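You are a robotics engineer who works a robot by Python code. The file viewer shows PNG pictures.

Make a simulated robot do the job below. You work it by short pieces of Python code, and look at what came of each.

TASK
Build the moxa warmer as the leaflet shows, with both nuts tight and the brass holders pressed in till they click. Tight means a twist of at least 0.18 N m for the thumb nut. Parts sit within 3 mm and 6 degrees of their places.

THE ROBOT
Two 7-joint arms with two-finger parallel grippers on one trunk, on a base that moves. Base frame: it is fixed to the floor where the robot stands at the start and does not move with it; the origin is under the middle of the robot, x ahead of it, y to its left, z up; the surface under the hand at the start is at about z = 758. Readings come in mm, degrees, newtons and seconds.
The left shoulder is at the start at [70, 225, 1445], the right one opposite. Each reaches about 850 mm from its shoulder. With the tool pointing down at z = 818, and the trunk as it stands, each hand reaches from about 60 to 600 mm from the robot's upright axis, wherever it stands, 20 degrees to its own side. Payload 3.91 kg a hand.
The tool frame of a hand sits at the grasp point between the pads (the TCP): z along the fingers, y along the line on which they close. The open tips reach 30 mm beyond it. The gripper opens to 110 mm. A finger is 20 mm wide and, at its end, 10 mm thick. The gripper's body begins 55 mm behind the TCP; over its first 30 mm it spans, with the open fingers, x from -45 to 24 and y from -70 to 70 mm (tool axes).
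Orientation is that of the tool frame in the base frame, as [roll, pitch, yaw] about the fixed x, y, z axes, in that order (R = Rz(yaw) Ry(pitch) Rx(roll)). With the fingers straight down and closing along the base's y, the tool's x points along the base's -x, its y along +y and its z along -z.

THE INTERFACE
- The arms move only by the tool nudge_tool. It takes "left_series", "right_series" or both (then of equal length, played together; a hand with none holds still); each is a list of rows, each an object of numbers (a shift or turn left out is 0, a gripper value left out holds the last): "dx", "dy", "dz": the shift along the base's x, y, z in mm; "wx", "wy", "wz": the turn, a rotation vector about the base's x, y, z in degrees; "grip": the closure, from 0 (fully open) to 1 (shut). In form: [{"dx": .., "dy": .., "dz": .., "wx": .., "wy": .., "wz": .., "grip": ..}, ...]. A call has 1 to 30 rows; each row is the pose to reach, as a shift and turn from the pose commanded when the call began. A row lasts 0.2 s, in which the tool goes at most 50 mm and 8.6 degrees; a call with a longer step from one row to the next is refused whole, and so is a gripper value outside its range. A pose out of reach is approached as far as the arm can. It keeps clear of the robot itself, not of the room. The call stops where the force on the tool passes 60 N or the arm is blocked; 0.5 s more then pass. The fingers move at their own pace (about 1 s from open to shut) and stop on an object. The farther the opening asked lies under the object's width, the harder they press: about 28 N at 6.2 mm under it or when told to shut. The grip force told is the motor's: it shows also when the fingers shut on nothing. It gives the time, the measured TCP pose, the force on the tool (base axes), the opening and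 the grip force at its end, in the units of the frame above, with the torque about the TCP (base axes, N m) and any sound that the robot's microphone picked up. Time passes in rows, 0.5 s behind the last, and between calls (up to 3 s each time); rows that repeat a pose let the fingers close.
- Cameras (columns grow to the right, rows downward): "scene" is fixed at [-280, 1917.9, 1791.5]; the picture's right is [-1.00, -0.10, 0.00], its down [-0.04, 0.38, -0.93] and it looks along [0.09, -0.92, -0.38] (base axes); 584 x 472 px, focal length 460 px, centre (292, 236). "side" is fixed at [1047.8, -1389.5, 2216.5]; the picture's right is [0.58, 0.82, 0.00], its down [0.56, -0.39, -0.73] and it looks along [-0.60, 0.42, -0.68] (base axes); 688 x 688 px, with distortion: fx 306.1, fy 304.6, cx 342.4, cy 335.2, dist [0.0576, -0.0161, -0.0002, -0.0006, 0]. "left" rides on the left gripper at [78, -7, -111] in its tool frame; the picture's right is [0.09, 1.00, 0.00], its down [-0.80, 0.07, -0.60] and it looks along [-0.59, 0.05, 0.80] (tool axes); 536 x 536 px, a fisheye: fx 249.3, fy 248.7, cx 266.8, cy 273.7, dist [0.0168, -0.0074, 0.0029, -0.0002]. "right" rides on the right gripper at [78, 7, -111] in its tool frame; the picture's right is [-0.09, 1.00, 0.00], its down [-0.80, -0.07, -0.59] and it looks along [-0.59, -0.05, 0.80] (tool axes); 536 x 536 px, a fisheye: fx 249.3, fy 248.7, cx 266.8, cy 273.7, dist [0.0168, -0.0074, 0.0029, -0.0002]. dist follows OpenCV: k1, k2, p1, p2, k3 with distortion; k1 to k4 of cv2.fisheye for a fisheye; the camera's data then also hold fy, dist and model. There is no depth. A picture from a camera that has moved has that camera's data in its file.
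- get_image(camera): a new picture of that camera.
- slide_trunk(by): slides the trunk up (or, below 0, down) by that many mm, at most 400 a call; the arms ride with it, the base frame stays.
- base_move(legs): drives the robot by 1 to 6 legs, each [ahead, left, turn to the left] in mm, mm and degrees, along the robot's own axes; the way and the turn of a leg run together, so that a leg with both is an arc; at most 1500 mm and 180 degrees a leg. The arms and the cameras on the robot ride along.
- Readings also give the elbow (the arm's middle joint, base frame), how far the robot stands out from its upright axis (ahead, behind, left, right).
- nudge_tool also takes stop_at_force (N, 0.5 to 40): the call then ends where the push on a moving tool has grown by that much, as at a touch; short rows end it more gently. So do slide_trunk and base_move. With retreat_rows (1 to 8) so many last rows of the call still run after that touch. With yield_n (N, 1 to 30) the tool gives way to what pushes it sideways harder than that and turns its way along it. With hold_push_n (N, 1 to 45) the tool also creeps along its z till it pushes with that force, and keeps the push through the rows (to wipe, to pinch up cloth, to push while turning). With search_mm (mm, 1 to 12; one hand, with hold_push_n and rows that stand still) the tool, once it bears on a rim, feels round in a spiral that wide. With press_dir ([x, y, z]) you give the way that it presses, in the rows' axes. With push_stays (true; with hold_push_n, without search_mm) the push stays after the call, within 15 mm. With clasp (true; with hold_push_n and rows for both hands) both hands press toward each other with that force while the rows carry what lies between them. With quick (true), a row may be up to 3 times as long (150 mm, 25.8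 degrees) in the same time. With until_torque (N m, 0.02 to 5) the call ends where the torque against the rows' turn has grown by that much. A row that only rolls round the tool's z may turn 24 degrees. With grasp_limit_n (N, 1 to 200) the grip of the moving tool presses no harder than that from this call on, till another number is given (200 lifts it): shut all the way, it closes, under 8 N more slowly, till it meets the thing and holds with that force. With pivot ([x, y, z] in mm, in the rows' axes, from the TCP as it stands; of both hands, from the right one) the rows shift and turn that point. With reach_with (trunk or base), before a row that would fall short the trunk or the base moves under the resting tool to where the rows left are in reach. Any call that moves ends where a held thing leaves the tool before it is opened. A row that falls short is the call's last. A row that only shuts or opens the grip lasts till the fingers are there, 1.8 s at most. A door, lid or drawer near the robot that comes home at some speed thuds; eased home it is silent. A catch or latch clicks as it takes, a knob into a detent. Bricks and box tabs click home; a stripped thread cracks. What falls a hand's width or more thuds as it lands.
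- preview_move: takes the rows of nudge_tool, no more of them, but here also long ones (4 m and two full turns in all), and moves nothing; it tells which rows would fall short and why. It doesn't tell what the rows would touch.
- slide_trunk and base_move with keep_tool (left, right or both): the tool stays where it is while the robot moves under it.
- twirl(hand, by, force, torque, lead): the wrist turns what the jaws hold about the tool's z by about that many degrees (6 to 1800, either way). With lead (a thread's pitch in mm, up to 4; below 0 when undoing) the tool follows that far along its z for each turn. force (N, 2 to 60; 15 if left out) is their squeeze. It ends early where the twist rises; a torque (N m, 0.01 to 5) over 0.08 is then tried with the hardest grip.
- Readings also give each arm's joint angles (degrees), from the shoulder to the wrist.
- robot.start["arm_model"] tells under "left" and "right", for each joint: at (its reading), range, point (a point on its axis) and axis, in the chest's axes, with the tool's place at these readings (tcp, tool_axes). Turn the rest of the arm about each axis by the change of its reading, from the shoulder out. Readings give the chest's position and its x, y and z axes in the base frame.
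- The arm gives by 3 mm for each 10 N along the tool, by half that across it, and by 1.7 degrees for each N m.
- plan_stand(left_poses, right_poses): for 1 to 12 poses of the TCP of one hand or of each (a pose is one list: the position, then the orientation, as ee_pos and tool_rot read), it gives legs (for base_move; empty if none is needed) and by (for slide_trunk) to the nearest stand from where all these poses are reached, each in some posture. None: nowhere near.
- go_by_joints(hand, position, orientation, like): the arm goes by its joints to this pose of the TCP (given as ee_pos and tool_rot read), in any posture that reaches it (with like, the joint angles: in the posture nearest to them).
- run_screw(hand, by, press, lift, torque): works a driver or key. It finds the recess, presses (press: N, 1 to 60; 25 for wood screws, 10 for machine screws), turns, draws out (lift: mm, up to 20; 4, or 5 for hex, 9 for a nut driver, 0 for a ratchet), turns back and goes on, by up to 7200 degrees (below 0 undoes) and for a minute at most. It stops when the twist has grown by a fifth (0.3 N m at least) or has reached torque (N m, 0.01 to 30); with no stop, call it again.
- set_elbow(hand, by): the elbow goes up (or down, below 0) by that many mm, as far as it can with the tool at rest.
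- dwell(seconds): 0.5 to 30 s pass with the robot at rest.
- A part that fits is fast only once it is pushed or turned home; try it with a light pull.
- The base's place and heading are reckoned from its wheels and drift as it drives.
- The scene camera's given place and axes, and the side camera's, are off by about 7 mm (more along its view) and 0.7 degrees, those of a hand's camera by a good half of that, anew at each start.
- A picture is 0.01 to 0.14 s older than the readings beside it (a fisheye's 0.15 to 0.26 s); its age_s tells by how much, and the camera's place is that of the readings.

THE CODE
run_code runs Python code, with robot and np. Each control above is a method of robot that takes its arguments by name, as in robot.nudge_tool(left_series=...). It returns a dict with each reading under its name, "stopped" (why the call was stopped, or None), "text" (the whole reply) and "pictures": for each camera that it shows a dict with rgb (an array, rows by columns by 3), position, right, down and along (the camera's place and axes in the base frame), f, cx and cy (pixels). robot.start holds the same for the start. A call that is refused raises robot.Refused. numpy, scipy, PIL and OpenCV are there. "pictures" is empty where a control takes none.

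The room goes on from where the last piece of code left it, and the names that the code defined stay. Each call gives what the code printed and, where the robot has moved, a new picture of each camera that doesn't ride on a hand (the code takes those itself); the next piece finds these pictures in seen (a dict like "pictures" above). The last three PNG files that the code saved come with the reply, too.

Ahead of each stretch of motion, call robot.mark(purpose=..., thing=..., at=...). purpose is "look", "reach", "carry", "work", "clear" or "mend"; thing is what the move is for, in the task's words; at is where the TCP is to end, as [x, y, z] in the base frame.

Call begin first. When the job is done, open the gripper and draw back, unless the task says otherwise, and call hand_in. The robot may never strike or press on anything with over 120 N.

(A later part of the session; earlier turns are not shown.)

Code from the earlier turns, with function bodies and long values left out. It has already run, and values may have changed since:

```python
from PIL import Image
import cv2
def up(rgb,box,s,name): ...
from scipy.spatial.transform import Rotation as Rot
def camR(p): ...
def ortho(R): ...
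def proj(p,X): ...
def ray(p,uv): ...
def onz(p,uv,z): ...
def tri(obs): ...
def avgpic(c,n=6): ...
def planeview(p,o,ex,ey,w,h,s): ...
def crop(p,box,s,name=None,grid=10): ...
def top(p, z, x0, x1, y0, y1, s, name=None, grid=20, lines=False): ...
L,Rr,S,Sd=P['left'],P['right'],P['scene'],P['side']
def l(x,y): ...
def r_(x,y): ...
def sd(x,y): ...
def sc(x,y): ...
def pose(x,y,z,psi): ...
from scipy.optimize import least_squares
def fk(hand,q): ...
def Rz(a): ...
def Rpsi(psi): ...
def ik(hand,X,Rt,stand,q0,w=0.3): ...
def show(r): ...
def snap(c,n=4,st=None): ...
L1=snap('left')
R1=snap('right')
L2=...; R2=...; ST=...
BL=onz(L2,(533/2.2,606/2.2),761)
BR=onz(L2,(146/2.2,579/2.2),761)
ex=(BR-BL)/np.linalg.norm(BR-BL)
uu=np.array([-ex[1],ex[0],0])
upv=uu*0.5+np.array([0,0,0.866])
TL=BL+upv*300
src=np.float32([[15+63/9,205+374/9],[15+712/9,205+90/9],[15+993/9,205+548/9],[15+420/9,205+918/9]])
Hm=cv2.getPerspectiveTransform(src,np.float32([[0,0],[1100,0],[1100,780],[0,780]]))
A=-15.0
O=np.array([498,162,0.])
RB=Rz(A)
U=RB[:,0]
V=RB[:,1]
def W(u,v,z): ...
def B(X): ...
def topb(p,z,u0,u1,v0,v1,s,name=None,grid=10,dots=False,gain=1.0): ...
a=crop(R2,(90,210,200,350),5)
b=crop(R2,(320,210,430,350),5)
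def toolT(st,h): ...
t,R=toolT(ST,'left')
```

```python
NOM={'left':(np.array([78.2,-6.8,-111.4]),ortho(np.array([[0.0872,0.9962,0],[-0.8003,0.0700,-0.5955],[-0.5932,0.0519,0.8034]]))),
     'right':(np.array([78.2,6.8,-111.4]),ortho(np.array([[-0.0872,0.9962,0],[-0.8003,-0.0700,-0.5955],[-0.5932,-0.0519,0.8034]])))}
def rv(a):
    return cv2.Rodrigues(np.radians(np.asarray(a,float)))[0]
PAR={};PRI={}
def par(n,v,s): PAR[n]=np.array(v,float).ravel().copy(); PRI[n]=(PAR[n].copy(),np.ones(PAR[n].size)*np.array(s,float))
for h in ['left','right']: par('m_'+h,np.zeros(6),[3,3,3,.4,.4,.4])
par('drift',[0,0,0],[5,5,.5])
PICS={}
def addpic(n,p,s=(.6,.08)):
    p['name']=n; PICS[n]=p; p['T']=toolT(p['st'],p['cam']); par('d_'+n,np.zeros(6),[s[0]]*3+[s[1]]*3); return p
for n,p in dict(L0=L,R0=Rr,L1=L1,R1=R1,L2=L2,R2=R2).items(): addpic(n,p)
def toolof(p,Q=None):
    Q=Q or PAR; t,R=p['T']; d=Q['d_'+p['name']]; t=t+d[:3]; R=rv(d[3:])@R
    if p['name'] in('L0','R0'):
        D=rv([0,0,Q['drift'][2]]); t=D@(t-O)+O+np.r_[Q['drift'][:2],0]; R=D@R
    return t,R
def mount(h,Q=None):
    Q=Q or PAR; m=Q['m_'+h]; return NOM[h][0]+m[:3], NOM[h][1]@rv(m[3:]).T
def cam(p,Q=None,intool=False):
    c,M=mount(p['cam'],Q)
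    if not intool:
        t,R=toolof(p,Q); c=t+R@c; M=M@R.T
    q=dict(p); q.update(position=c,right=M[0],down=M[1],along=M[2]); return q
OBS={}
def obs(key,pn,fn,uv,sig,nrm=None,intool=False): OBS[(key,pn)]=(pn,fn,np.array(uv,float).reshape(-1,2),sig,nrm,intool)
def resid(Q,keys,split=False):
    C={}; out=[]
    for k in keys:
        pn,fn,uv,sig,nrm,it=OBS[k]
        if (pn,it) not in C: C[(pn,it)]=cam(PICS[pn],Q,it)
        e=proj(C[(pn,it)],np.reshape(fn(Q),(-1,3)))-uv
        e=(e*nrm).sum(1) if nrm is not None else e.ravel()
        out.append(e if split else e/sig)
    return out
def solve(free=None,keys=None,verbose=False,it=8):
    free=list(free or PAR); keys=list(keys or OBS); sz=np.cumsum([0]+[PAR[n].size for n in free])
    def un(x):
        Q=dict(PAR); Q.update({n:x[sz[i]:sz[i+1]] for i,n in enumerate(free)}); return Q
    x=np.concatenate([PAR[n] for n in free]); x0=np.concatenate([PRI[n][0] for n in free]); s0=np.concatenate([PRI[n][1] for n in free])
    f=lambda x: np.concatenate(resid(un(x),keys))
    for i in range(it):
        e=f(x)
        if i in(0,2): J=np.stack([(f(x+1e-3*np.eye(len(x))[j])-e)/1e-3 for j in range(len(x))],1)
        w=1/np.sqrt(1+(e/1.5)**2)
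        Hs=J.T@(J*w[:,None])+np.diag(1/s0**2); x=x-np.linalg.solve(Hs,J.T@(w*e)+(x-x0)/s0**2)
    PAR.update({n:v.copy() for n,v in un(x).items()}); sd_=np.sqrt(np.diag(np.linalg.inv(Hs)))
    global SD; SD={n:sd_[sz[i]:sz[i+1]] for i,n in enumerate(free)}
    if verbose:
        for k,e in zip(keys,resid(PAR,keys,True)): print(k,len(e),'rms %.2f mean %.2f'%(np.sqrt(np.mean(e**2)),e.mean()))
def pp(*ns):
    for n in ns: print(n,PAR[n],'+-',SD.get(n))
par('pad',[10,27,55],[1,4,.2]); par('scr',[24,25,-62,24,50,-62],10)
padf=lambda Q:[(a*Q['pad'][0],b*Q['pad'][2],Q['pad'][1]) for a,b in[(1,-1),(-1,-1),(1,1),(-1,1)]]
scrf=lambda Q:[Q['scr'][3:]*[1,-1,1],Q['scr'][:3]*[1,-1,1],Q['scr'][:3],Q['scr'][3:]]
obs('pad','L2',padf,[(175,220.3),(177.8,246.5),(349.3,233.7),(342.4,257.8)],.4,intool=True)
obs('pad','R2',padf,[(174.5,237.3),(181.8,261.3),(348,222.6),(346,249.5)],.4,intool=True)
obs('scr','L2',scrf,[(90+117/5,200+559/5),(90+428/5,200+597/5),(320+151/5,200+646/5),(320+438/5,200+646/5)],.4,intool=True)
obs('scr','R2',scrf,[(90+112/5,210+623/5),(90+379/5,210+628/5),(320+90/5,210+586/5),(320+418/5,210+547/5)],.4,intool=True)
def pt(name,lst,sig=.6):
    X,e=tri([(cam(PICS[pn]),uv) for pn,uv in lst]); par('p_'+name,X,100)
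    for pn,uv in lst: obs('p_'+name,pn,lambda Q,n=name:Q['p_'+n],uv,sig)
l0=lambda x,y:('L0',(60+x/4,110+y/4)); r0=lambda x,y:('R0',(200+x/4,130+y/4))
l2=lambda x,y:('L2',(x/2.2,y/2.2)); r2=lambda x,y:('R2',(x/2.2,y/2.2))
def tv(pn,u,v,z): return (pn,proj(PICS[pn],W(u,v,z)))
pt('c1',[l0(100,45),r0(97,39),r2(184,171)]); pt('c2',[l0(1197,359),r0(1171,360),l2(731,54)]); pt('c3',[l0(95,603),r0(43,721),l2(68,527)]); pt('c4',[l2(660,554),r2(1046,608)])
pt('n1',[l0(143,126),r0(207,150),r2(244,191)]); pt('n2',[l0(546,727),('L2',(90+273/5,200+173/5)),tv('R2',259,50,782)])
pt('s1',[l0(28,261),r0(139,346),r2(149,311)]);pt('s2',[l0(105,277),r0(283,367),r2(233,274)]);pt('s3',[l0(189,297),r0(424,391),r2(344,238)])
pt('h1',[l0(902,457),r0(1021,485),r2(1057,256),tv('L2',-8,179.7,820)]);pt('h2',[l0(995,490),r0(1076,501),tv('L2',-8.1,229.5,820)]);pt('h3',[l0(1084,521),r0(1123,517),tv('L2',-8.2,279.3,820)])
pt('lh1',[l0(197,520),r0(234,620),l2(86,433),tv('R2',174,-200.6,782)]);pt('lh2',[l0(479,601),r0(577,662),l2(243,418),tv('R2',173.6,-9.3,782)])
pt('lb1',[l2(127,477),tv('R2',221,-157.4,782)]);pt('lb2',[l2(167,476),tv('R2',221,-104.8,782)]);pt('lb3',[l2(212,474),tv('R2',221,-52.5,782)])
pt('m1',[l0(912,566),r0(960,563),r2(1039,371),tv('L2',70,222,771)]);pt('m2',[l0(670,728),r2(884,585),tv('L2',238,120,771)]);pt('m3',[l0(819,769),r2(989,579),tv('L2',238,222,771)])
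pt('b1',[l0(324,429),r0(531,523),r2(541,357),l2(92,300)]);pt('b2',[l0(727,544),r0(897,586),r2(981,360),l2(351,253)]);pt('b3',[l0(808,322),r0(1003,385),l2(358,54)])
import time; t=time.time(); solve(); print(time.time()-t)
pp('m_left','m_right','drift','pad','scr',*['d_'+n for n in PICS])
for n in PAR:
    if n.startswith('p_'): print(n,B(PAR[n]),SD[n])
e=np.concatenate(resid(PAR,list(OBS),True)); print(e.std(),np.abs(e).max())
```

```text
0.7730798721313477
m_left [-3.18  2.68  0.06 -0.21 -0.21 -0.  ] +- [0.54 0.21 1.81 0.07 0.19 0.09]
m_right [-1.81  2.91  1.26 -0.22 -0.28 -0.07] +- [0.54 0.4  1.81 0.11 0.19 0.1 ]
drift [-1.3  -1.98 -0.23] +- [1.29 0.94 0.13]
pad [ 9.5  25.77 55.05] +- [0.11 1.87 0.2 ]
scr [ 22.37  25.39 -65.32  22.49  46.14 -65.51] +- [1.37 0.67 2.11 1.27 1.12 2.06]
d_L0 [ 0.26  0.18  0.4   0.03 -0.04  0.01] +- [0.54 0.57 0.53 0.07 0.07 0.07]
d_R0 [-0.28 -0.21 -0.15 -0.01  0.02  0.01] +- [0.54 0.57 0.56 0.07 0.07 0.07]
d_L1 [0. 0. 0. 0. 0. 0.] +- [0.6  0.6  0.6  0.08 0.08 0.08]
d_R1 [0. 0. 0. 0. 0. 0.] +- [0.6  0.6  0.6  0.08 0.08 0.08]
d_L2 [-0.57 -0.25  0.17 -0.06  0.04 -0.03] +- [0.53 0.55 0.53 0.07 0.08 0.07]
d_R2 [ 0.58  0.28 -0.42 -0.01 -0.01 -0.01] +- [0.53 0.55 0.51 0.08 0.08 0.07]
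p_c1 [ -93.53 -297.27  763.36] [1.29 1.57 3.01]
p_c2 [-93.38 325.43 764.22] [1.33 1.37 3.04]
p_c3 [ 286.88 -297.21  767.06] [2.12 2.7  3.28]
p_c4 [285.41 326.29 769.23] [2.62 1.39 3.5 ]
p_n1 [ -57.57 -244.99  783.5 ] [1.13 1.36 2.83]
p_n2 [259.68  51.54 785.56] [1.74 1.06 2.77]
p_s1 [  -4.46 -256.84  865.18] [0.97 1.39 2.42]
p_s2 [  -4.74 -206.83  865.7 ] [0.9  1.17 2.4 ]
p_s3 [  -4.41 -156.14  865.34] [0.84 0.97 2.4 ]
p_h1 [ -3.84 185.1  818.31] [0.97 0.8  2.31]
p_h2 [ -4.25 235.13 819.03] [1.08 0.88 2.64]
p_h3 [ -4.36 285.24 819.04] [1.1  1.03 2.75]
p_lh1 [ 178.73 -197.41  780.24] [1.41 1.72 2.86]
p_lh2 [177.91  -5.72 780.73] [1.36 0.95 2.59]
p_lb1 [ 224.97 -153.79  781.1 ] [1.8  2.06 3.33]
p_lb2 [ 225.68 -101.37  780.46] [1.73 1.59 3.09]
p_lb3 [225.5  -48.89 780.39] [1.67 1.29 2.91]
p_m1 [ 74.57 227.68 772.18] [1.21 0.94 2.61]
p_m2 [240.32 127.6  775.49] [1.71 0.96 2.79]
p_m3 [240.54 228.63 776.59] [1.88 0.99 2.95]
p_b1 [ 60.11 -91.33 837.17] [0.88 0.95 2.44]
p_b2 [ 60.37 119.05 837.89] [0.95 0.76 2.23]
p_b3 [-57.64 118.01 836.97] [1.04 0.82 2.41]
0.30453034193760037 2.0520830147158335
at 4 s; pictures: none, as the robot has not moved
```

```python
from scipy.ndimage import map_coordinates, gaussian_filter
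def loc(pose,X):
    # pose: u,v,z,yaw in the board frame
    X=np.asarray(X,float); return W(*pose[:3])+X@(RB@rv([0,0,pose[3]])).T
def samp(p,uv):
    if 'f32' not in p: p['f32']=p['rgb'].astype(np.float32)
    return np.stack([map_coordinates(p['f32'][...,c],[uv[...,1],uv[...,0]],order=3,mode='nearest') for c in range(3)],-1)
def gmask(p):
    if 'mask' in p: return p['mask']
    m=np.zeros((536,536),np.uint8); cv2.circle(m,(267,274),274,1,-1); m[:3]=0; m[:,:3]=0; m[:,-3:]=0
    c=cam(p,intool=True); g=p['st'][p['cam']+'_finger_gap']/2
    def hull(X): cv2.fillConvexPoly(m,cv2.convexHull(np.round(proj(c,np.array(X,float))).astype(np.int32)),0)
    for s in(-1,1):
        hull([(x,s*y,z) for x in(-12,12) for y in(g-2,g+13) for z in(28,0,-20)]); hull([(x,s*y,z) for x in(-12,12) for y in(g-2,g+18) for z in(2,-20,-55)])
    pts=proj(c,np.array([(25,y,-55) for y in np.linspace(-85,85,20)])); cv2.fillPoly(m,[np.round(np.r_[pts,[[536,536],[0,536]]]).astype(np.int32)],0)
    p['mask']=m; return m
def okpx(p,uv):
    m=gmask(p); i=np.round(uv).astype(int); ins=(i>=0).all(-1)&(i<536).all(-1); i=np.clip(i,0,535); return ins&(m[i[...,1],i[...,0]]>0)
def edge(key,pn,curve,ts,rng=2.0,sig=.5,thr=3.0,pol=0,intool=False,wt=None):
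    p=PICS[pn]; c=cam(p,intool=intool); ts=np.asarray(ts,float)
    a=proj(c,curve(PAR,ts)); tg=proj(c,curve(PAR,ts+1e-3))-a; tg/=np.linalg.norm(tg,axis=1)[:,None]; n=np.c_[tg[:,1],-tg[:,0]]
    s=np.arange(-rng,rng+.01,.1); uv=a[:,None]+s[None,:,None]*n[:,None]
    v=samp(p,np.stack([uv+.5*n[:,None],uv-.5*n[:,None]])); d=v[0]-v[1]
    g=np.linalg.norm(d,axis=-1)/1.732 if pol==0 else pol*(d.mean(-1) if wt is None else d@np.array(wt))
    k=g.argmax(1); ok=(k>0)&(k<len(s)-1)&(g.max(1)>thr)&okpx(p,a)
    OBS.pop((key,pn),None)
    if ok.sum()<3: return 0
    t2=ts[ok]; obs(key,pn,lambda Q:curve(Q,t2),(a+s[k][:,None]*n)[ok],sig,n[ok],intool); return ok.sum()
def rect(pose,dim,side,dz=0):
    def f(Q,t):
        a,b=dim(Q); o=np.ones_like(t)
        X={0:(-a*o,b*t),1:(a*o,b*t),2:(a*t,-b*o),3:(a*t,b*o)}[side]
        return pose(Q,np.c_[X[0],X[1],o*dz])
    return f
def circ(pose,cr):
    def f(Q,t):
        u,v,z,r=cr(Q); return pose(Q,np.c_[u+r*np.cos(t),v+r*np.sin(t),z+0*t])
    return f
def PO(n): return lambda Q,X:loc(Q[n],X)
def overlay(pn,box,s,name=None,gain=1.5,extra=None):
    p=PICS[pn]; im=np.clip(crop(p,box,s,grid=20)*float(gain),0,255).astype(np.uint8)
    def dot(uv,col):
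        for q in uv: cv2.circle(im,(int(round((q[0]-box[0])*s*16)),int(round((q[1]-box[1])*s*16))),20,col,-1,cv2.LINE_AA,4)
    for k,(n,fn,uv,sig,nrm,it) in OBS.items():
        if n==pn: dot(uv,(255,0,0)); dot(proj(cam(p,intool=it),np.reshape(fn(PAR),(-1,3))),(0,255,0))
    if extra is not None: dot(proj(cam(p),np.array(extra).reshape(-1,3)),(0,255,255))
    if name: Image.fromarray(im).save(name)
    return im
par('mesh',[157.5,177.3,773,0],[20,20,20,3]); par('meshd',[83,50.8,6.7,6.7,0,0],[5,5,1,1,2,2])
par('box',[1,13.5,837.5,0],[20,20,20,3]); par('boxd',[59.5,105,52.5,86],5)
par('lid',[202,-101.4,780.5,0],[20,20,20,3]); par('lidd',[60,105,-24,95.8,23.5,52.4,12,3.5],5)
MG=np.array([(i-11.5,j-6.5) for i in range(24) for j in range(14)])
def meshgrid(pose,G): return lambda Q:pose(Q,np.c_[G[:,0]*Q['meshd'][2]+Q['meshd'][4],G[:,1]*Q['meshd'][3]+Q['meshd'][5],0*G[:,0]])
def hidden_by_box(c,X,pose,lo,hi):
    o0=pose(PAR,np.zeros((1,3)))[0]; Rm=pose(PAR,np.eye(3))-o0
    a=(np.array(c['position'])-o0)@Rm.T; b=(X-o0)@Rm.T; d=b-a
    t1=(np.array(lo)-a)/d; t2=(np.array(hi)-a)/d
    tn=np.minimum(t1,t2).max(1); tf=np.maximum(t1,t2).min(1); return (tn<tf)&(tn<1)&(tf>0)
def meshholes(pn,pose,sig=1.0,sel=None,intool=False):
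    p=PICS[pn]; c=cam(p,intool=intool); X=meshgrid(pose,MG)(PAR)
    ok=okpx(p,proj(c,X))&~hidden_by_box(c,X,pose,(-24,-10,-1),(24,10,26))
    if sel is not None: ok&=sel(MG)
    o0=pose(PAR,np.zeros((1,3)))[0]; Rm=pose(PAR,np.eye(3))-o0
    g=np.arange(-3.2,3.21,.4); D=np.array([(a,b,0) for a in g for b in g if a*a+b*b<=3.3**2]); wgt=np.exp(-(D**2).sum(1)/2/2.5**2)
    G=MG[ok]; X=X[ok]; X0=X.copy()
    ok=okpx(p,proj(c,X[:,None]+(D@Rm)[None])).all(1); G=G[ok];X=X[ok];X0=X0[ok]
    for i in range(5):
        v=samp(p,proj(c,X[:,None]+(D@Rm)[None])).mean(-1); w=np.clip(np.median(v,1)[:,None]-v,0,None)*wgt
        X=X+(w@D/w.sum(1)[:,None])@Rm
    d=X-X0; ok=np.linalg.norm(d-np.median(d,0),axis=1)<1.5
    obs('mh',pn,meshgrid(pose,G[ok]),proj(c,X[ok]),sig,intool=intool); return ok.sum(),np.median(d,0)
T=np.linspace(-.92,.92,24); TC=np.linspace(0,2*np.pi,24,endpoint=False)
def meshedges(pn,pose,rng=2,sides=range(4),intool=False):
    for s in sides: edge(f'me{s}',pn,rect(pose,lambda Q:Q['meshd'][:2],s),T,rng,1.2,intool=intool)
def boxedges(pn,outer,inner,rng=2):
    for s in outer: edge(f'bo{s}',pn,rect(PO('box'),lambda Q:Q['boxd'][:2],s),T,rng,.8)
    for s in inner: edge(f'bi{s}',pn,rect(PO('box'),lambda Q:Q['boxd'][2:],s),T,rng,.8)
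def lidedges(pn,pose,rng=2,sides=range(4),big=(-1,0,1),small=(-1,1),intool=False):
    for s in sides: edge(f'le{s}',pn,rect(pose,lambda Q:Q['lidd'][:2],s),T,rng,1.2,intool=intool)
    for s in small: edge(f'ls{s}',pn,circ(pose,lambda Q,s=s:(Q['lidd'][2],s*Q['lidd'][3],0,Q['lidd'][7])),TC[::2],min(rng,1.5),.7,pol=-1,intool=intool)
    for s in big: edge(f'lb{s}',pn,circ(pose,lambda Q,s=s:(Q['lidd'][4],s*Q['lidd'][5],0,Q['lidd'][6])),TC,rng,.8,pol=-1,intool=intool)
for pn in ['L1','L2','R1','R2']: meshedges(pn,PO('mesh'),2.5,[0,1,2,3] if pn[0]=='L' else [1,2,3])
solve(); pp('mesh','meshd')
for pn in ['L0','L1','L2','R1','R2']: print(pn,meshholes(pn,PO('mesh')))
solve(); pp('mesh','meshd','m_left','m_right')
crop(L1,(0,0,536,340),2.2,'a.png',50); crop(R1,(0,0,536,340),2.2,'b.png',50)
overlay('R2',(380,140,500,280),6,'c.png');
```

```text
mesh [157.47 177.55 770.61   0.02] +- [1.15 0.6  2.27 0.24]
meshd [83.33 50.05  6.7   6.7   0.    0.  ] +- [0.38 0.26 1.   1.   2.   2.  ]
L0 (np.int64(67), array([-0.92,  0.55,  0.  ]))
L1 (np.int64(309), array([1.46, 0.34, 0.  ]))
L2 (np.int64(309), array([ 1.91, -0.9 ,  0.  ]))
R1 (np.int64(55), array([-1.31,  2.1 ,  0.  ]))
R2 (np.int64(209), array([2.95, 1.65, 0.  ]))
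mesh [157.53 176.97 772.9   -0.07] +- [1.01 0.57 2.14 0.1 ]
meshd [83.17 49.69  6.7   6.74  1.42  1.04] +- [0.33 0.24 0.02 0.02 0.22 0.22]
m_left [-2.95  2.72  0.09 -0.21 -0.29  0.04] +- [0.45 0.2  1.81 0.07 0.14 0.08]
m_right [-1.51  3.11  1.41 -0.19 -0.45  0.02] +- [0.45 0.34 1.8  0.09 0.14 0.09]
at 4 s; pictures: a.png, b.png, c.png
```

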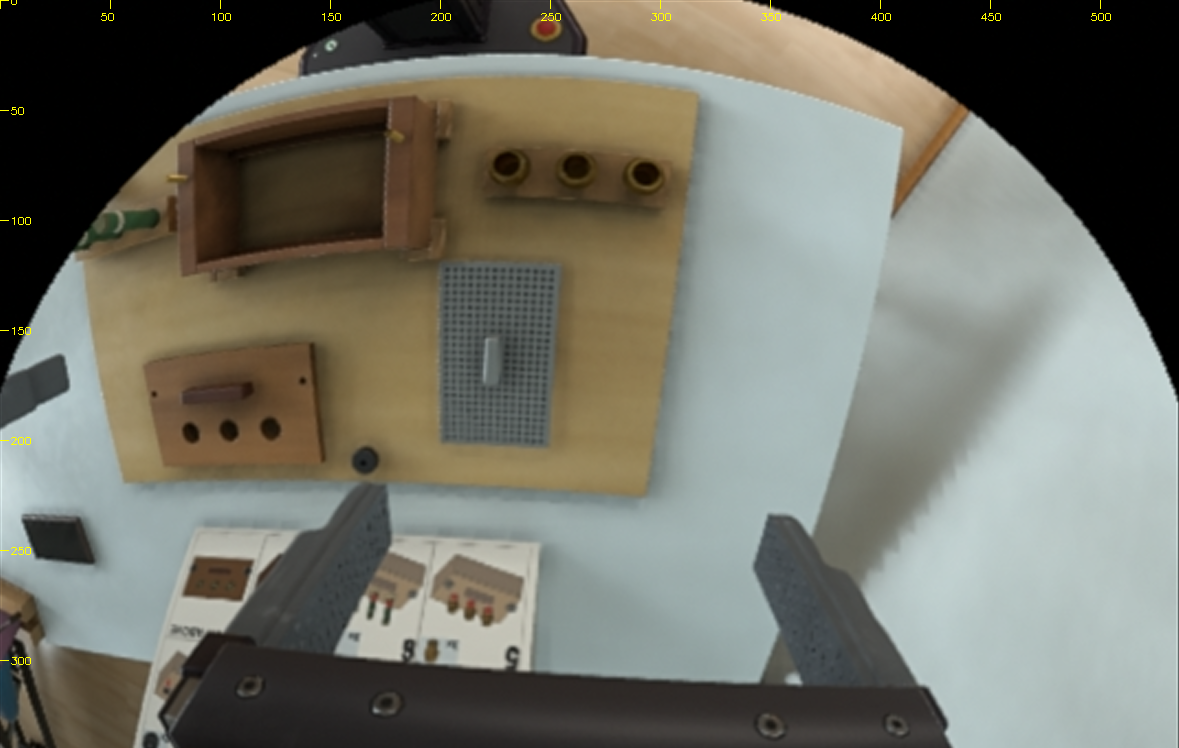

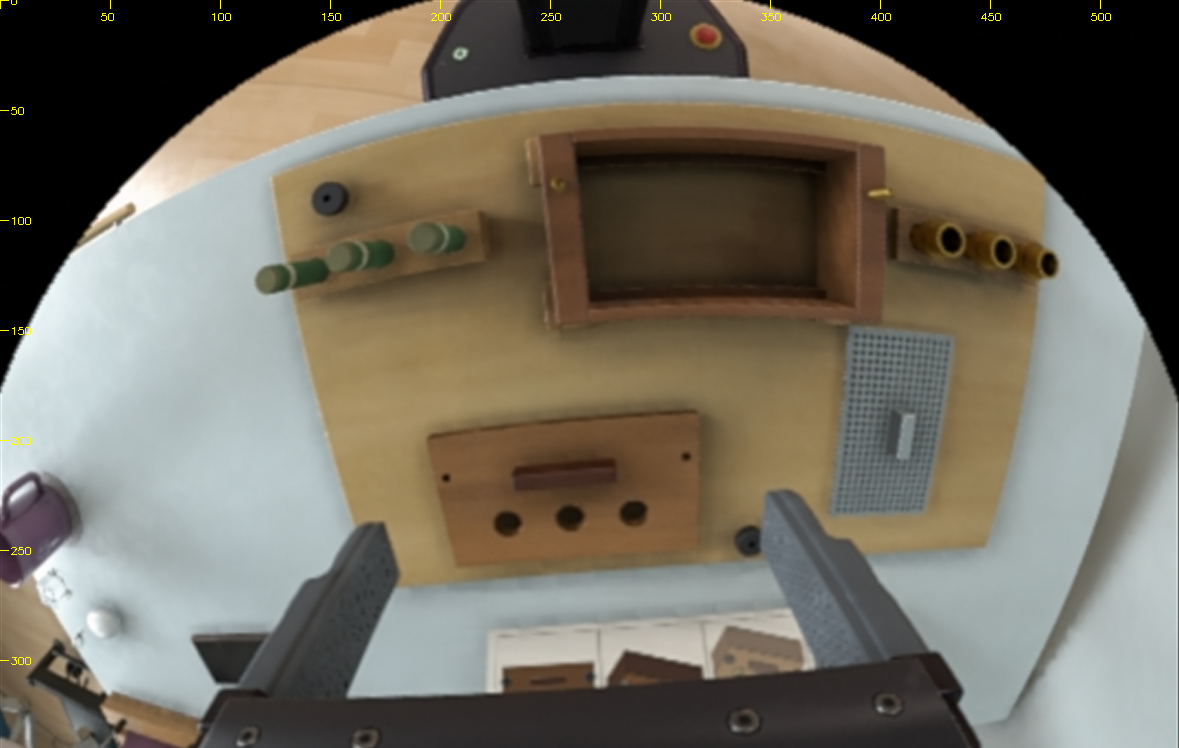

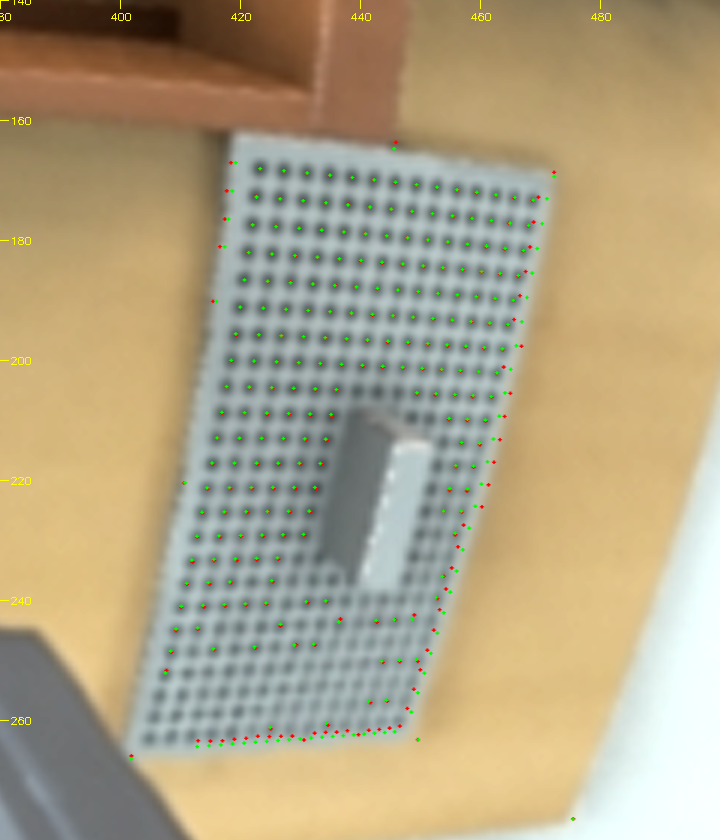

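```python
def edge(key,pn,curve,ts,rng=2.0,sig=.5,thr=3.0,pol=0,intool=False,wt=None):
    p=PICS[pn]; c=cam(p,intool=intool); ts=np.asarray(ts,float)
    a=proj(c,curve(PAR,ts)); tg=proj(c,curve(PAR,ts+1e-3))-a; tg/=np.linalg.norm(tg,axis=1)[:,None]; n=np.c_[tg[:,1],-tg[:,0]]
    s=np.arange(-rng,rng+.01,.1); uv=a[:,None]+s[None,:,None]*n[:,None]
    v=samp(p,np.stack([uv+.5*n[:,None],uv-.5*n[:,None]])); d=v[0]-v[1]
    if wt is None and pol==0: g=np.linalg.norm(d,axis=-1)/1.732
    else:
        g=d.mean(-1) if wt is None else d@np.array(wt,float); g=np.abs(g) if pol==0 else pol*g
    k=g.argmax(1); ok=(k>0)&(k<len(s)-1)&(g.max(1)>thr)&okpx(p,a)
    OBS.pop((key,pn),None)
    if ok.sum()<3: return 0
    t2=ts[ok]; obs(key,pn,lambda Q:curve(Q,t2),(a+s[k][:,None]*n)[ok],sig,n[ok],intool); return ok.sum()
def meshedges(pn,pose,rng=2,sides=range(4),intool=False):
    for s in sides: edge(f'me{s}',pn,rect(pose,lambda Q:Q['meshd'][:2],s),T,rng,1.2,intool=intool,wt=(-1,0,1))
for k in list(OBS):
    if k[0] in('mh',) and k[1] in('L0','R1') or k[0] in('p_m1','p_m2','p_m3'): OBS.pop(k)
for n in('p_m1','p_m2','p_m3'): PAR.pop(n)
par('board',[96,14.5,766,0],[20,20,20,3]); par('boardd',[190,311],10)
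for it in range(2):
    for pn in ['L0','L1','L2','R1','R2']: meshedges(pn,PO('mesh'),2.5,[0,1,2,3] if pn[0]=='L' else [1,3])
    for pn in ['R1','R2']: boxedges(pn,[0,1,3],[0,1,2,3]); lidedges(pn,PO('lid'),sides=[1,2,3])
    boxedges('L1',[0,2],[0,1,2,3]); boxedges('L2',[],[0,1,3]); 
    for pn in['L1','L2']: lidedges(pn,PO('lid'),sides=[1,2],small=())
    for pn,ss in dict(L0=[2],R0=[],L1=[0,1,2,3],L2=[0,1,3],R1=[0,1,2],R2=[0,1,2]).items():
        for s in ss: edge(f'bd{s}',pn,rect(PO('board'),lambda Q:Q['boardd'],s),T if (pn,s) not in[('R2',0),('L2',0)] else (T[:13] if pn=='R2' else T[17:]),2.5,1.2,thr=15,wt=(-1,0,1))
    solve()
    for pn in ['L1','L2','R1','R2']: print(pn,meshholes(pn,PO('mesh'),sig=1.0))
solve(verbose=True); pp('mesh','meshd','box','boxd','lid','lidd','board','boardd','m_left','m_right','pad','drift',*['d_'+n for n in PICS])
overlay('R2',(160,20,500,310),4,'a.png');overlay('L1',(10,20,330,240),4,'b.png');
```

```text
L1 (np.int64(309), array([0.02, 0.01, 0.  ]))
L2 (np.int64(309), array([-0.03, -0.02,  0.  ]))
R1 (np.int64(207), array([ 2.91, -0.3 ,  0.  ]))
R2 (np.int64(277), array([0.09, 0.06, 0.  ]))
L1 (np.int64(309), array([0.  , 0.03, 0.  ]))
L2 (np.int64(309), array([-0.06, -0.03,  0.  ]))
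R1 (np.int64(285), array([0.25, 0.  , 0.  ]))
R2 (np.int64(269), array([-0.04,  0.03,  0.  ]))
('pad', 'L2') 8 rms 0.29 mean 0.11
('pad', 'R2') 8 rms 0.27 mean 0.10
('scr', 'L2') 8 rms 0.16 mean -0.06
('scr', 'R2') 8 rms 0.08 mean -0.04
('p_c1', 'L0') 2 rms 0.04 mean 0.04
('p_c1', 'R0') 2 rms 0.18 mean -0.02
('p_c1', 'R2') 2 rms 0.17 mean -0.07
('p_c2', 'L0') 2 rms 0.41 mean 0.40
('p_c2', 'R0') 2 rms 0.29 mean -0.22
('p_c2', 'L2') 2 rms 0.15 mean -0.10
('p_c3', 'L0') 2 rms 0.28 mean 0.12
('p_c3', 'R0') 2 rms 0.13 mean -0.00
('p_c3', 'L2') 2 rms 0.11 mean -0.06
('p_c4', 'L2') 2 rms 0.13 mean -0.06
('p_c4', 'R2') 2 rms 0.15 mean 0.08
('p_n1', 'L0') 2 rms 0.22 mean 0.01
('p_n1', 'R0') 2 rms 0.19 mean 0.10
('p_n1', 'R2') 2 rms 0.25 mean 0.02
('p_n2', 'L0') 2 rms 0.49 mean 0.42
('p_n2', 'L2') 2 rms 0.18 mean -0.13
('p_n2', 'R2') 2 rms 0.14 mean -0.13
('p_s1', 'L0') 2 rms 0.46 mean -0.32
('p_s1', 'R0') 2 rms 0.16 mean -0.02
('p_s1', 'R2') 2 rms 0.15 mean 0.14
('p_s2', 'L0') 2 rms 0.75 mean -0.50
('p_s2', 'R0') 2 rms 0.10 mean -0.05
('p_s2', 'R2') 2 rms 0.22 mean 0.15
('p_s3', 'L0') 2 rms 0.42 mean -0.29
('p_s3', 'R0') 2 rms 0.11 mean -0.07
('p_s3', 'R2') 2 rms 0.15 mean 0.12
('p_h1', 'L0') 2 rms 0.06 mean -0.06
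('p_h1', 'R0') 2 rms 0.06 mean 0.01
('p_h1', 'R2') 2 rms 0.13 mean -0.03
('p_h1', 'L2') 2 rms 0.11 mean 0.08
('p_h2', 'L0') 2 rms 0.25 mean -0.01
('p_h2', 'R0') 2 rms 0.18 mean 0.10
('p_h2', 'L2') 2 rms 0.07 mean -0.01
('p_h3', 'L0') 2 rms 0.12 mean -0.07
('p_h3', 'R0') 2 rms 0.16 mean 0.13
('p_h3', 'L2') 2 rms 0.11 mean 0.04
('p_lh1', 'L0') 2 rms 0.31 mean -0.14
('p_lh1', 'R0') 2 rms 0.09 mean -0.01
('p_lh1', 'L2') 2 rms 0.11 mean -0.01
('p_lh1', 'R2') 2 rms 0.16 mean 0.12
('p_lh2', 'L0') 2 rms 0.19 mean -0.01
('p_lh2', 'R0') 2 rms 0.16 mean 0.00
('p_lh2', 'L2') 2 rms 0.08 mean -0.02
('p_lh2', 'R2') 2 rms 0.06 mean 0.02
('p_lb1', 'L2') 2 rms 0.03 mean 0.01
('p_lb1', 'R2') 2 rms 0.02 mean -0.01
('p_lb2', 'L2') 2 rms 0.05 mean -0.02
('p_lb2', 'R2') 2 rms 0.04 mean 0.02
('p_lb3', 'L2') 2 rms 0.12 mean 0.06
('p_lb3', 'R2') 2 rms 0.09 mean -0.05
('p_b1', 'L0') 2 rms 0.38 mean -0.35
('p_b1', 'R0') 2 rms 1.45 mean -1.12
('p_b1', 'R2') 2 rms 1.09 mean 0.84
('p_b1', 'L2') 2 rms 0.41 mean -0.41
('p_b2', 'L0') 2 rms 0.26 mean 0.26
('p_b2', 'R0') 2 rms 0.45 mean 0.37
('p_b2', 'R2') 2 rms 0.51 mean -0.16
('p_b2', 'L2') 2 rms 1.02 mean -0.68
('p_b3', 'L0') 2 rms 0.41 mean -0.09
('p_b3', 'R0') 2 rms 0.40 mean -0.03
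('p_b3', 'L2') 2 rms 0.12 mean 0.11
('me2', 'R1') 20 rms 0.38 mean 0.11
('me2', 'R2') 6 rms 0.32 mean 0.23
('mh', 'L1') 618 rms 0.10 mean -0.00
('mh', 'L2') 618 rms 0.07 mean 0.03
('mh', 'R2') 538 rms 0.08 mean 0.00
('mh', 'R1') 570 rms 0.13 mean -0.05
('me0', 'L0') 24 rms 0.24 mean -0.09
('me2', 'L0') 24 rms 0.22 mean 0.15
('me3', 'L0') 20 rms 0.16 mean 0.04
('me0', 'L1') 24 rms 0.20 mean 0.08
('me1', 'L1') 24 rms 0.20 mean -0.09
('me2', 'L1') 24 rms 0.26 mean -0.17
('me3', 'L1') 24 rms 0.22 mean -0.10
('me0', 'L2') 24 rms 0.21 mean -0.01
('me1', 'L2') 24 rms 0.27 mean 0.09
('me2', 'L2') 24 rms 0.17 mean -0.09
('me3', 'L2') 24 rms 0.28 mean -0.18
('me1', 'R1') 23 rms 0.29 mean 0.03
('me3', 'R1') 24 rms 0.22 mean 0.17
('me1', 'R2') 18 rms 0.19 mean -0.06
('me3', 'R2') 24 rms 0.25 mean 0.22
('bo1', 'R1') 16 rms 1.81 mean -0.97
('bo3', 'R1') 23 rms 0.47 mean -0.12
('bi0', 'R1') 24 rms 0.19 mean 0.16
('bi1', 'R1') 19 rms 2.28 mean -2.19
('bi2', 'R1') 24 rms 0.35 mean 0.05
('bi3', 'R1') 24 rms 0.65 mean -0.01
('le1', 'R1') 21 rms 0.49 mean -0.02
('le2', 'R1') 24 rms 0.27 mean -0.20
('le3', 'R1') 24 rms 0.28 mean -0.03
('ls-1', 'R1') 11 rms 0.30 mean -0.08
('ls1', 'R1') 9 rms 0.12 mean 0.00
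('lb-1', 'R1') 24 rms 0.37 mean -0.15
('lb0', 'R1') 24 rms 0.35 mean -0.19
('lb1', 'R1') 24 rms 0.37 mean -0.13
('bo0', 'R2') 20 rms 0.26 mean 0.23
('bo1', 'R2') 23 rms 0.88 mean 0.58
('bo3', 'R2') 19 rms 0.46 mean -0.03
('bi0', 'R2') 24 rms 0.40 mean -0.38
('bi1', 'R2') 24 rms 0.30 mean 0.14
('bi2', 'R2') 24 rms 0.38 mean -0.09
('bi3', 'R2') 24 rms 0.86 mean 0.11
('le1', 'R2') 21 rms 0.50 mean 0.36
('le2', 'R2') 12 rms 0.16 mean 0.01
('le3', 'R2') 23 rms 0.46 mean -0.29
('ls-1', 'R2') 12 rms 0.16 mean 0.04
('ls1', 'R2') 12 rms 0.20 mean 0.01
('lb-1', 'R2') 24 rms 0.23 mean 0.10
('lb0', 'R2') 24 rms 0.46 mean 0.03
('lb1', 'R2') 24 rms 0.21 mean 0.13
('bo0', 'L1') 20 rms 0.28 mean 0.25
('bo2', 'L1') 20 rms 0.51 mean -0.23
('bi0', 'L1') 24 rms 0.15 mean -0.07
('bi1', 'L1') 24 rms 0.16 mean 0.06
('bi2', 'L1') 24 rms 0.40 mean 0.36
('bi3', 'L1') 23 rms 0.16 mean -0.03
('bi1', 'L2') 24 rms 0.21 mean 0.17
('bi3', 'L2') 24 rms 0.14 mean -0.07
('le1', 'L1') 24 rms 0.54 mean -0.25
('le2', 'L1') 24 rms 0.54 mean -0.28
('lb-1', 'L1') 24 rms 0.12 mean -0.03
('lb0', 'L1') 24 rms 0.12 mean -0.02
('lb1', 'L1') 24 rms 0.18 mean 0.03
('le1', 'L2') 24 rms 0.65 mean -0.14
('le2', 'L2') 23 rms 0.36 mean -0.12
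('lb-1', 'L2') 24 rms 0.13 mean -0.00
('lb0', 'L2') 24 rms 0.13 mean 0.08
('lb1', 'L2') 24 rms 0.15 mean 0.09
('bd2', 'L0') 22 rms 0.23 mean 0.13
('bd0', 'L1') 16 rms 0.10 mean 0.01
('bd1', 'L1') 21 rms 0.19 mean -0.02
('bd2', 'L1') 17 rms 0.14 mean -0.05
('bd3', 'L1') 24 rms 0.18 mean 0.01
('bd0', 'L2') 7 rms 0.21 mean -0.14
('bd1', 'L2') 19 rms 0.14 mean 0.04
('bd3', 'L2') 24 rms 0.14 mean 0.00
('bd0', 'R1') 22 rms 0.18 mean 0.11
('bd1', 'R1') 17 rms 0.24 mean 0.02
('bd2', 'R1') 17 rms 0.10 mean 0.01
('bd0', 'R2') 13 rms 0.13 mean -0.09
('bd1', 'R2') 17 rms 0.13 mean -0.04
('bd2', 'R2') 16 rms 0.24 mean -0.08
mesh [157.22 177.53 773.62  -0.14] +- [0.78 0.46 2.   0.09]
meshd [84.24 51.3   6.69  6.73  0.29  0.12] +- [0.27 0.19 0.02 0.02 0.2  0.18]
box [ -0.24  15.07 838.74  -0.08] +- [0.56 0.42 1.92 0.1 ]
boxd [ 59.61 104.81  51.92  85.04] +- [0.17 0.3  0.14 0.18]
lid [ 200.55 -100.69  781.04   -0.09] +- [2.97 0.6  2.04 0.13]
lidd [ 60.79 105.16 -24.15  95.38  23.06  52.19  11.65   2.94] +- [2.87 0.35 2.86 0.35 2.86 0.21 0.1  0.17]
board [ 95.59  14.6  767.65  -0.08] +- [0.81 0.68 2.57 0.1 ]
boardd [190.29 310.84] +- [0.92 1.02]
m_left [-3.85  2.9   0.01 -0.16  0.07  0.09] +- [0.4  0.16 1.78 0.06 0.11 0.07]
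m_right [-2.61  2.71  1.18 -0.27  0.07 -0.11] +- [0.4  0.28 1.78 0.07 0.11 0.08]
pad [ 9.49 26.16 55.06] +- [0.11 1.83 0.2 ]
drift [ 0.22 -0.72 -0.22] +- [0.98 0.82 0.11]
d_L0 [ 0.3   0.19  0.53  0.05 -0.05  0.03] +- [0.54 0.55 0.5  0.07 0.07 0.07]
d_R0 [-0.3  -0.2  -0.03 -0.    0.01 -0.  ] +- [0.54 0.56 0.54 0.07 0.07 0.07]
d_L1 [-0.74 -0.02  0.37 -0.06  0.05 -0.02] +- [0.47 0.45 0.44 0.06 0.07 0.06]
d_R1 [ 0.99 -0.53 -0.87 -0.04  0.14  0.04] +- [0.43 0.43 0.39 0.06 0.06 0.05]
d_L2 [-0.25 -0.09  0.21 -0.02  0.   -0.06] +- [0.44 0.43 0.41 0.06 0.07 0.06]
d_R2 [-0.01  0.64 -0.22  0.03 -0.11 -0.04] +- [0.42 0.42 0.4  0.06 0.06 0.05]
at 4 s; pictures: a.png, b.png
```

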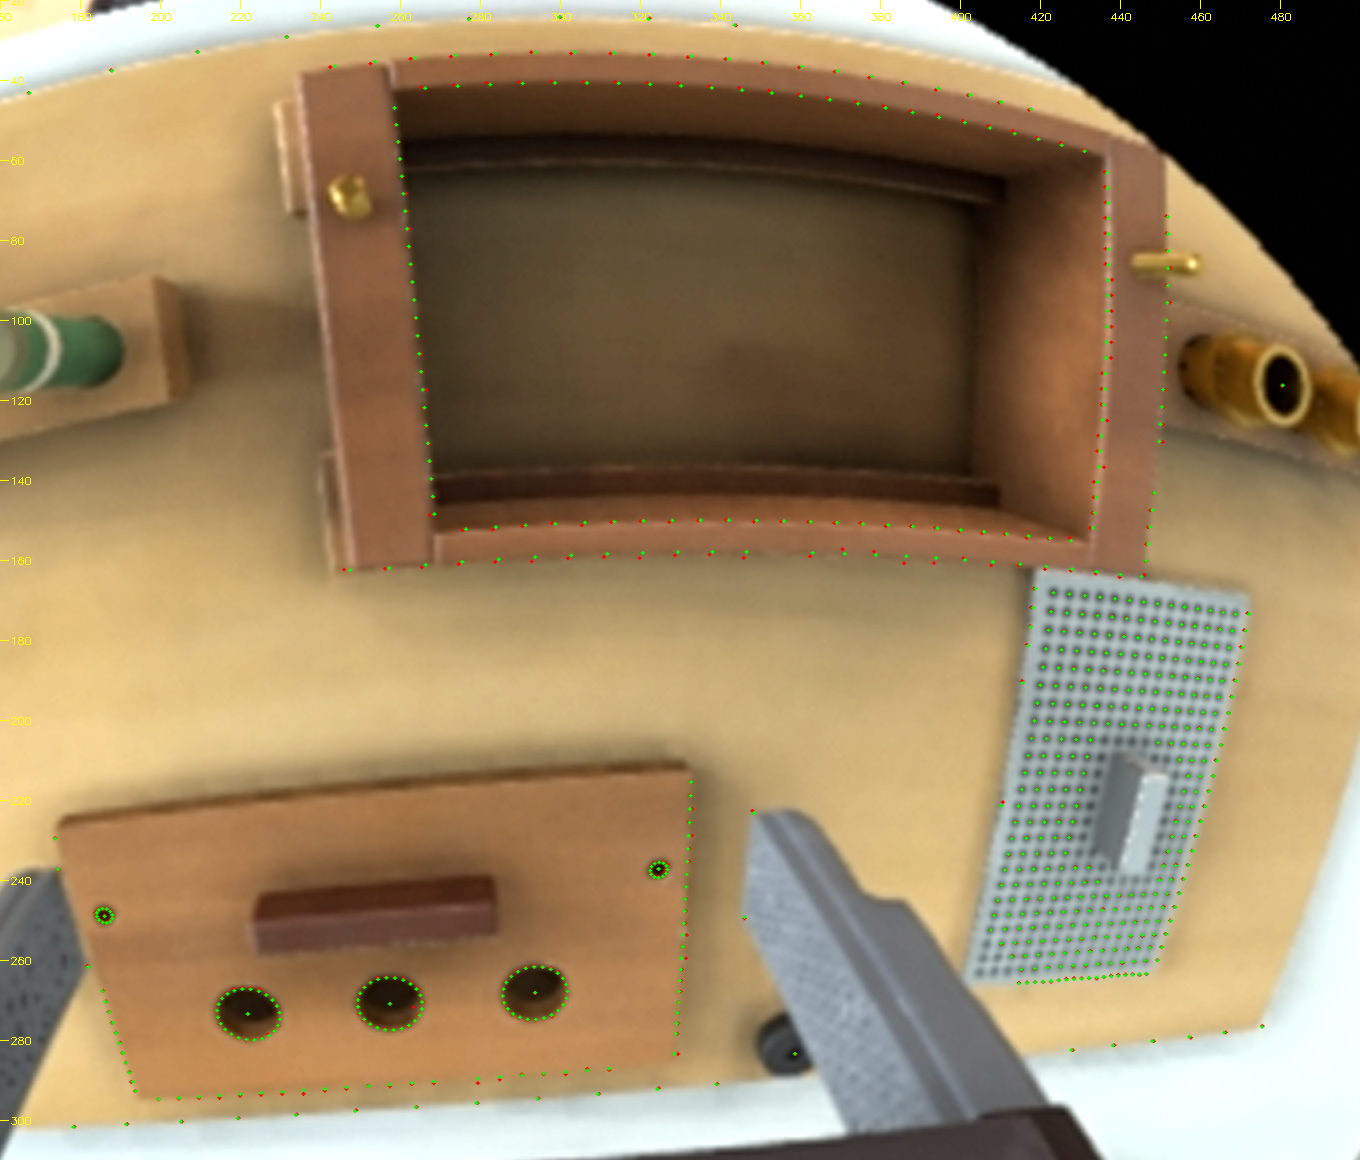

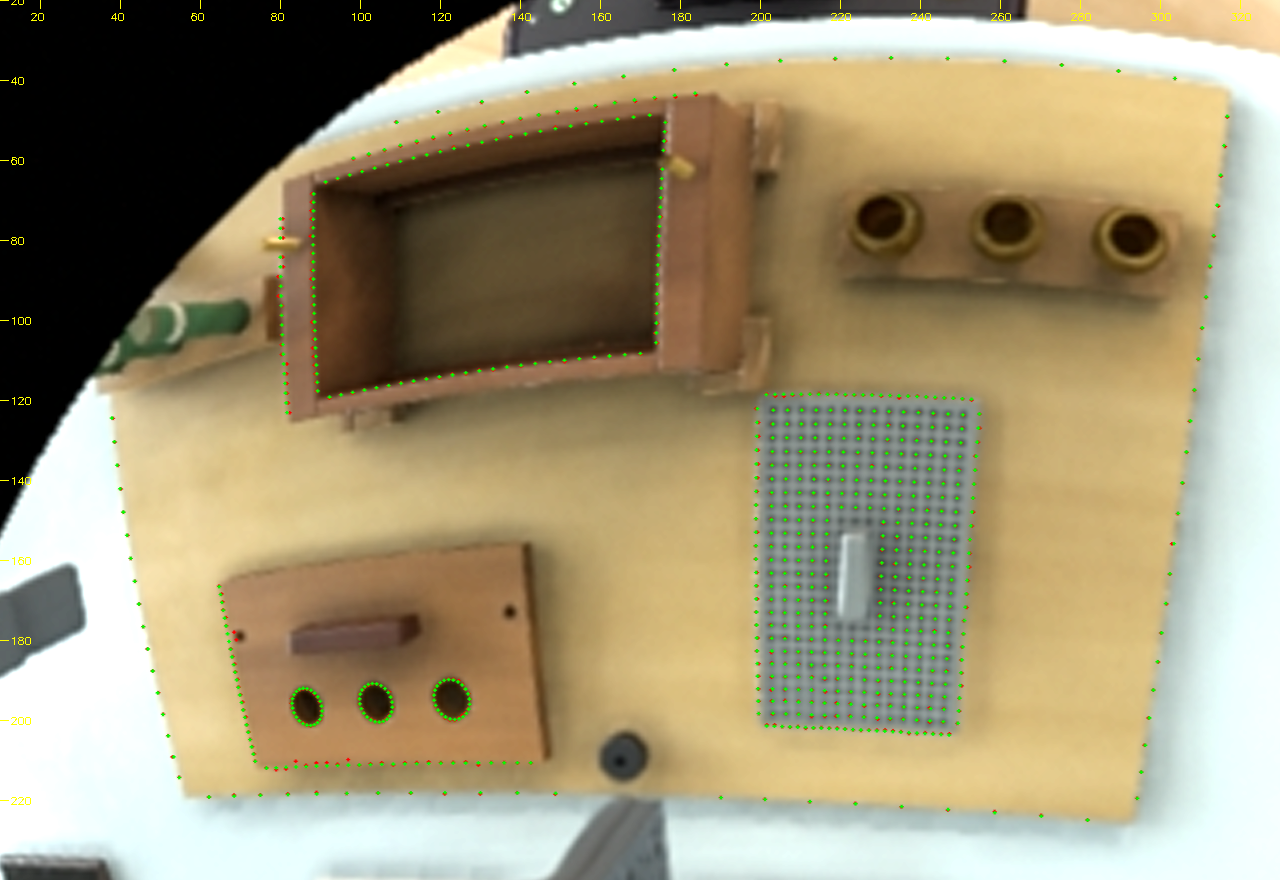

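```python
for k in [('bi1','R1'),('bo1','R1')]+[k for k in OBS if k[0] in('p_b1','p_b2','p_b3','p_lb1','p_lb2','p_lb3')]: OBS.pop(k)
for n in('p_b1','p_b2','p_b3','p_lb1','p_lb2','p_lb3'): PAR.pop(n)
solve(); pp('box','boxd','mesh')
def tr(lst):
    X,e=tri([(cam(PICS[pn]),uv) for pn,uv in lst]); return B(X),np.round(e,1)
print('mesh handle top',tr([tv('L2',160.3,166,771),('R2',(446,225.3))]))
print('lid handle top near edge mid',tr([tv('R2',182,-64.3,782),('L1',(10+401/4,20+626/4))]))
for uv in [(160+1007/4,20+178/4),(160+1000/4,20+506/4),(160+975/4,20+206/4)]:
    c=cam(R2); d=ray(c,uv)@RB; o=B(c['position']); print('ledge',o+d*(100.1-o[1])/d[1])
STAND=(216.4,196.2,-15.2,-110)
def family(hand,X,psi):
    s=1
    for j2 in [15,30,45,60,75,90,105,120]:
        Xc=Rz(STAND[2]).T@(np.array(X)-np.array([STAND[0],STAND[1],1445+STAND[3]])); Rc=Rz(STAND[2]).T@Rpsi(psi)
        def f(q):
            p,R,_=fk(hand,q); return np.r_[p-Xc,200*Rot.from_matrix(R@Rc.T).as_rotvec(),q[1]-j2]
        q=least_squares(f,np.array([25,j2,-50,90,-55,-40,80.])).x; print('  ',np.round(q),round(np.linalg.norm(f(q)),1))
for X,psi in [(W(157,177.5,880),A),(W(0,15,900),A-90),(W(260,52,800),A)]:
    print(X,psi); family('left',X,psi)
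d=W(157,177.5,802)-np.array(ST['left_ee_pos']); d2=W(0,15,900)-np.array(ST['left_ee_pos'])
print(robot.preview_move(left_series=[dict(dx=d[0],dy=d[1],dz=d[2]),dict(dx=d2[0],dy=d2[1],dz=d2[2],wz=-90)])['text'])
```

```text
box [  0.05  15.03 838.87  -0.02] +- [0.56 0.42 1.92 0.11]
boxd [ 59.75 104.81  52.2   85.03] +- [0.18 0.3  0.14 0.18]
mesh [157.12 177.67 773.65  -0.07] +- [0.79 0.46 2.   0.09]
mesh handle top (array([156.7 , 177.47, 795.91]), array([0.4, 0.4]))
lid handle top near edge mid (array([175.18, -61.16, 799.19]), array([1., 1.]))
ledge [-51.41 100.1  789.38]
ledge [ 51.  100.1 789.3]
ledge [-44.47 100.1  769.58]
[695.59 292.82 880.  ] -15.0
   [  21.   15.   -8.   79. -117.  -71.  120.] 0.0
   [ 26.  30. -29.  85. -99. -52. 119.] 0.0
   [ 49.  45. -69.  90. -79. -28. 128.] 0.0
   [ 62.  48. -88.  93. -70. -19. 132.] 12.9
   [ 62.  49. -88.  95. -69. -19. 132.] 27.2
   [ 61.  50. -88.  96. -68. -19. 131.] 41.6
   [-118.  131.   92.   95.  -69.  -19.  132.] 27.3
   [ 61.  53. -88.  98. -66. -19. 130.] 70.3
[501.88 176.49 900.  ] -105.0
   [  20.   15.  -51.  106. -124.  -59.   86.] 0.0
   [ 53.  28. -88. 113. -88. -36.  84.] 2.6
   [ 53.  29. -88. 114. -86. -36.  82.] 16.7
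   [ 52.  31. -88. 115. -84. -36.  81.] 30.8
   [-129.  143.   92.  118.  -78.  -36.   75.] 72.9
   [-128.  145.   92.  117.  -80.  -36.   77.] 58.9
   [ 51.  37. -88. 118. -78. -36.  75.] 72.9
   [ 203.  154. -265.  114.   91. -115.  -96.] 34.6
[762.6  144.94 800.  ] -15.0
   [ 55.   9. -76.  39. -65. -26. 110.] 7.0
   [ 56.  11. -80.  44. -64. -23. 114.] 20.6
   [ 56.  13. -82.  47. -63. -23. 116.] 34.4
   [ 56.  15. -83.  51. -62. -22. 117.] 48.3
   [ 56.  17. -83.  53. -61. -22. 118.] 62.2
   [ 56.  18. -84.  56. -60. -22. 119.] 76.3
   [ 56.  20. -84.  58. -60. -22. 119.] 90.4
   [ 56.  21. -85.  60. -59. -22. 119.] 104.5
left hand would fall short: row 1, 2 (row 1: joint 1, 2 at its end (1 is at the shoulder); short by 129.0 mm and 0.0 degrees; another posture of the arm reaches the last pose; with reach_with the robot looks for a place from which the rows are in reach)
at 4 s; pictures: scene, side
```

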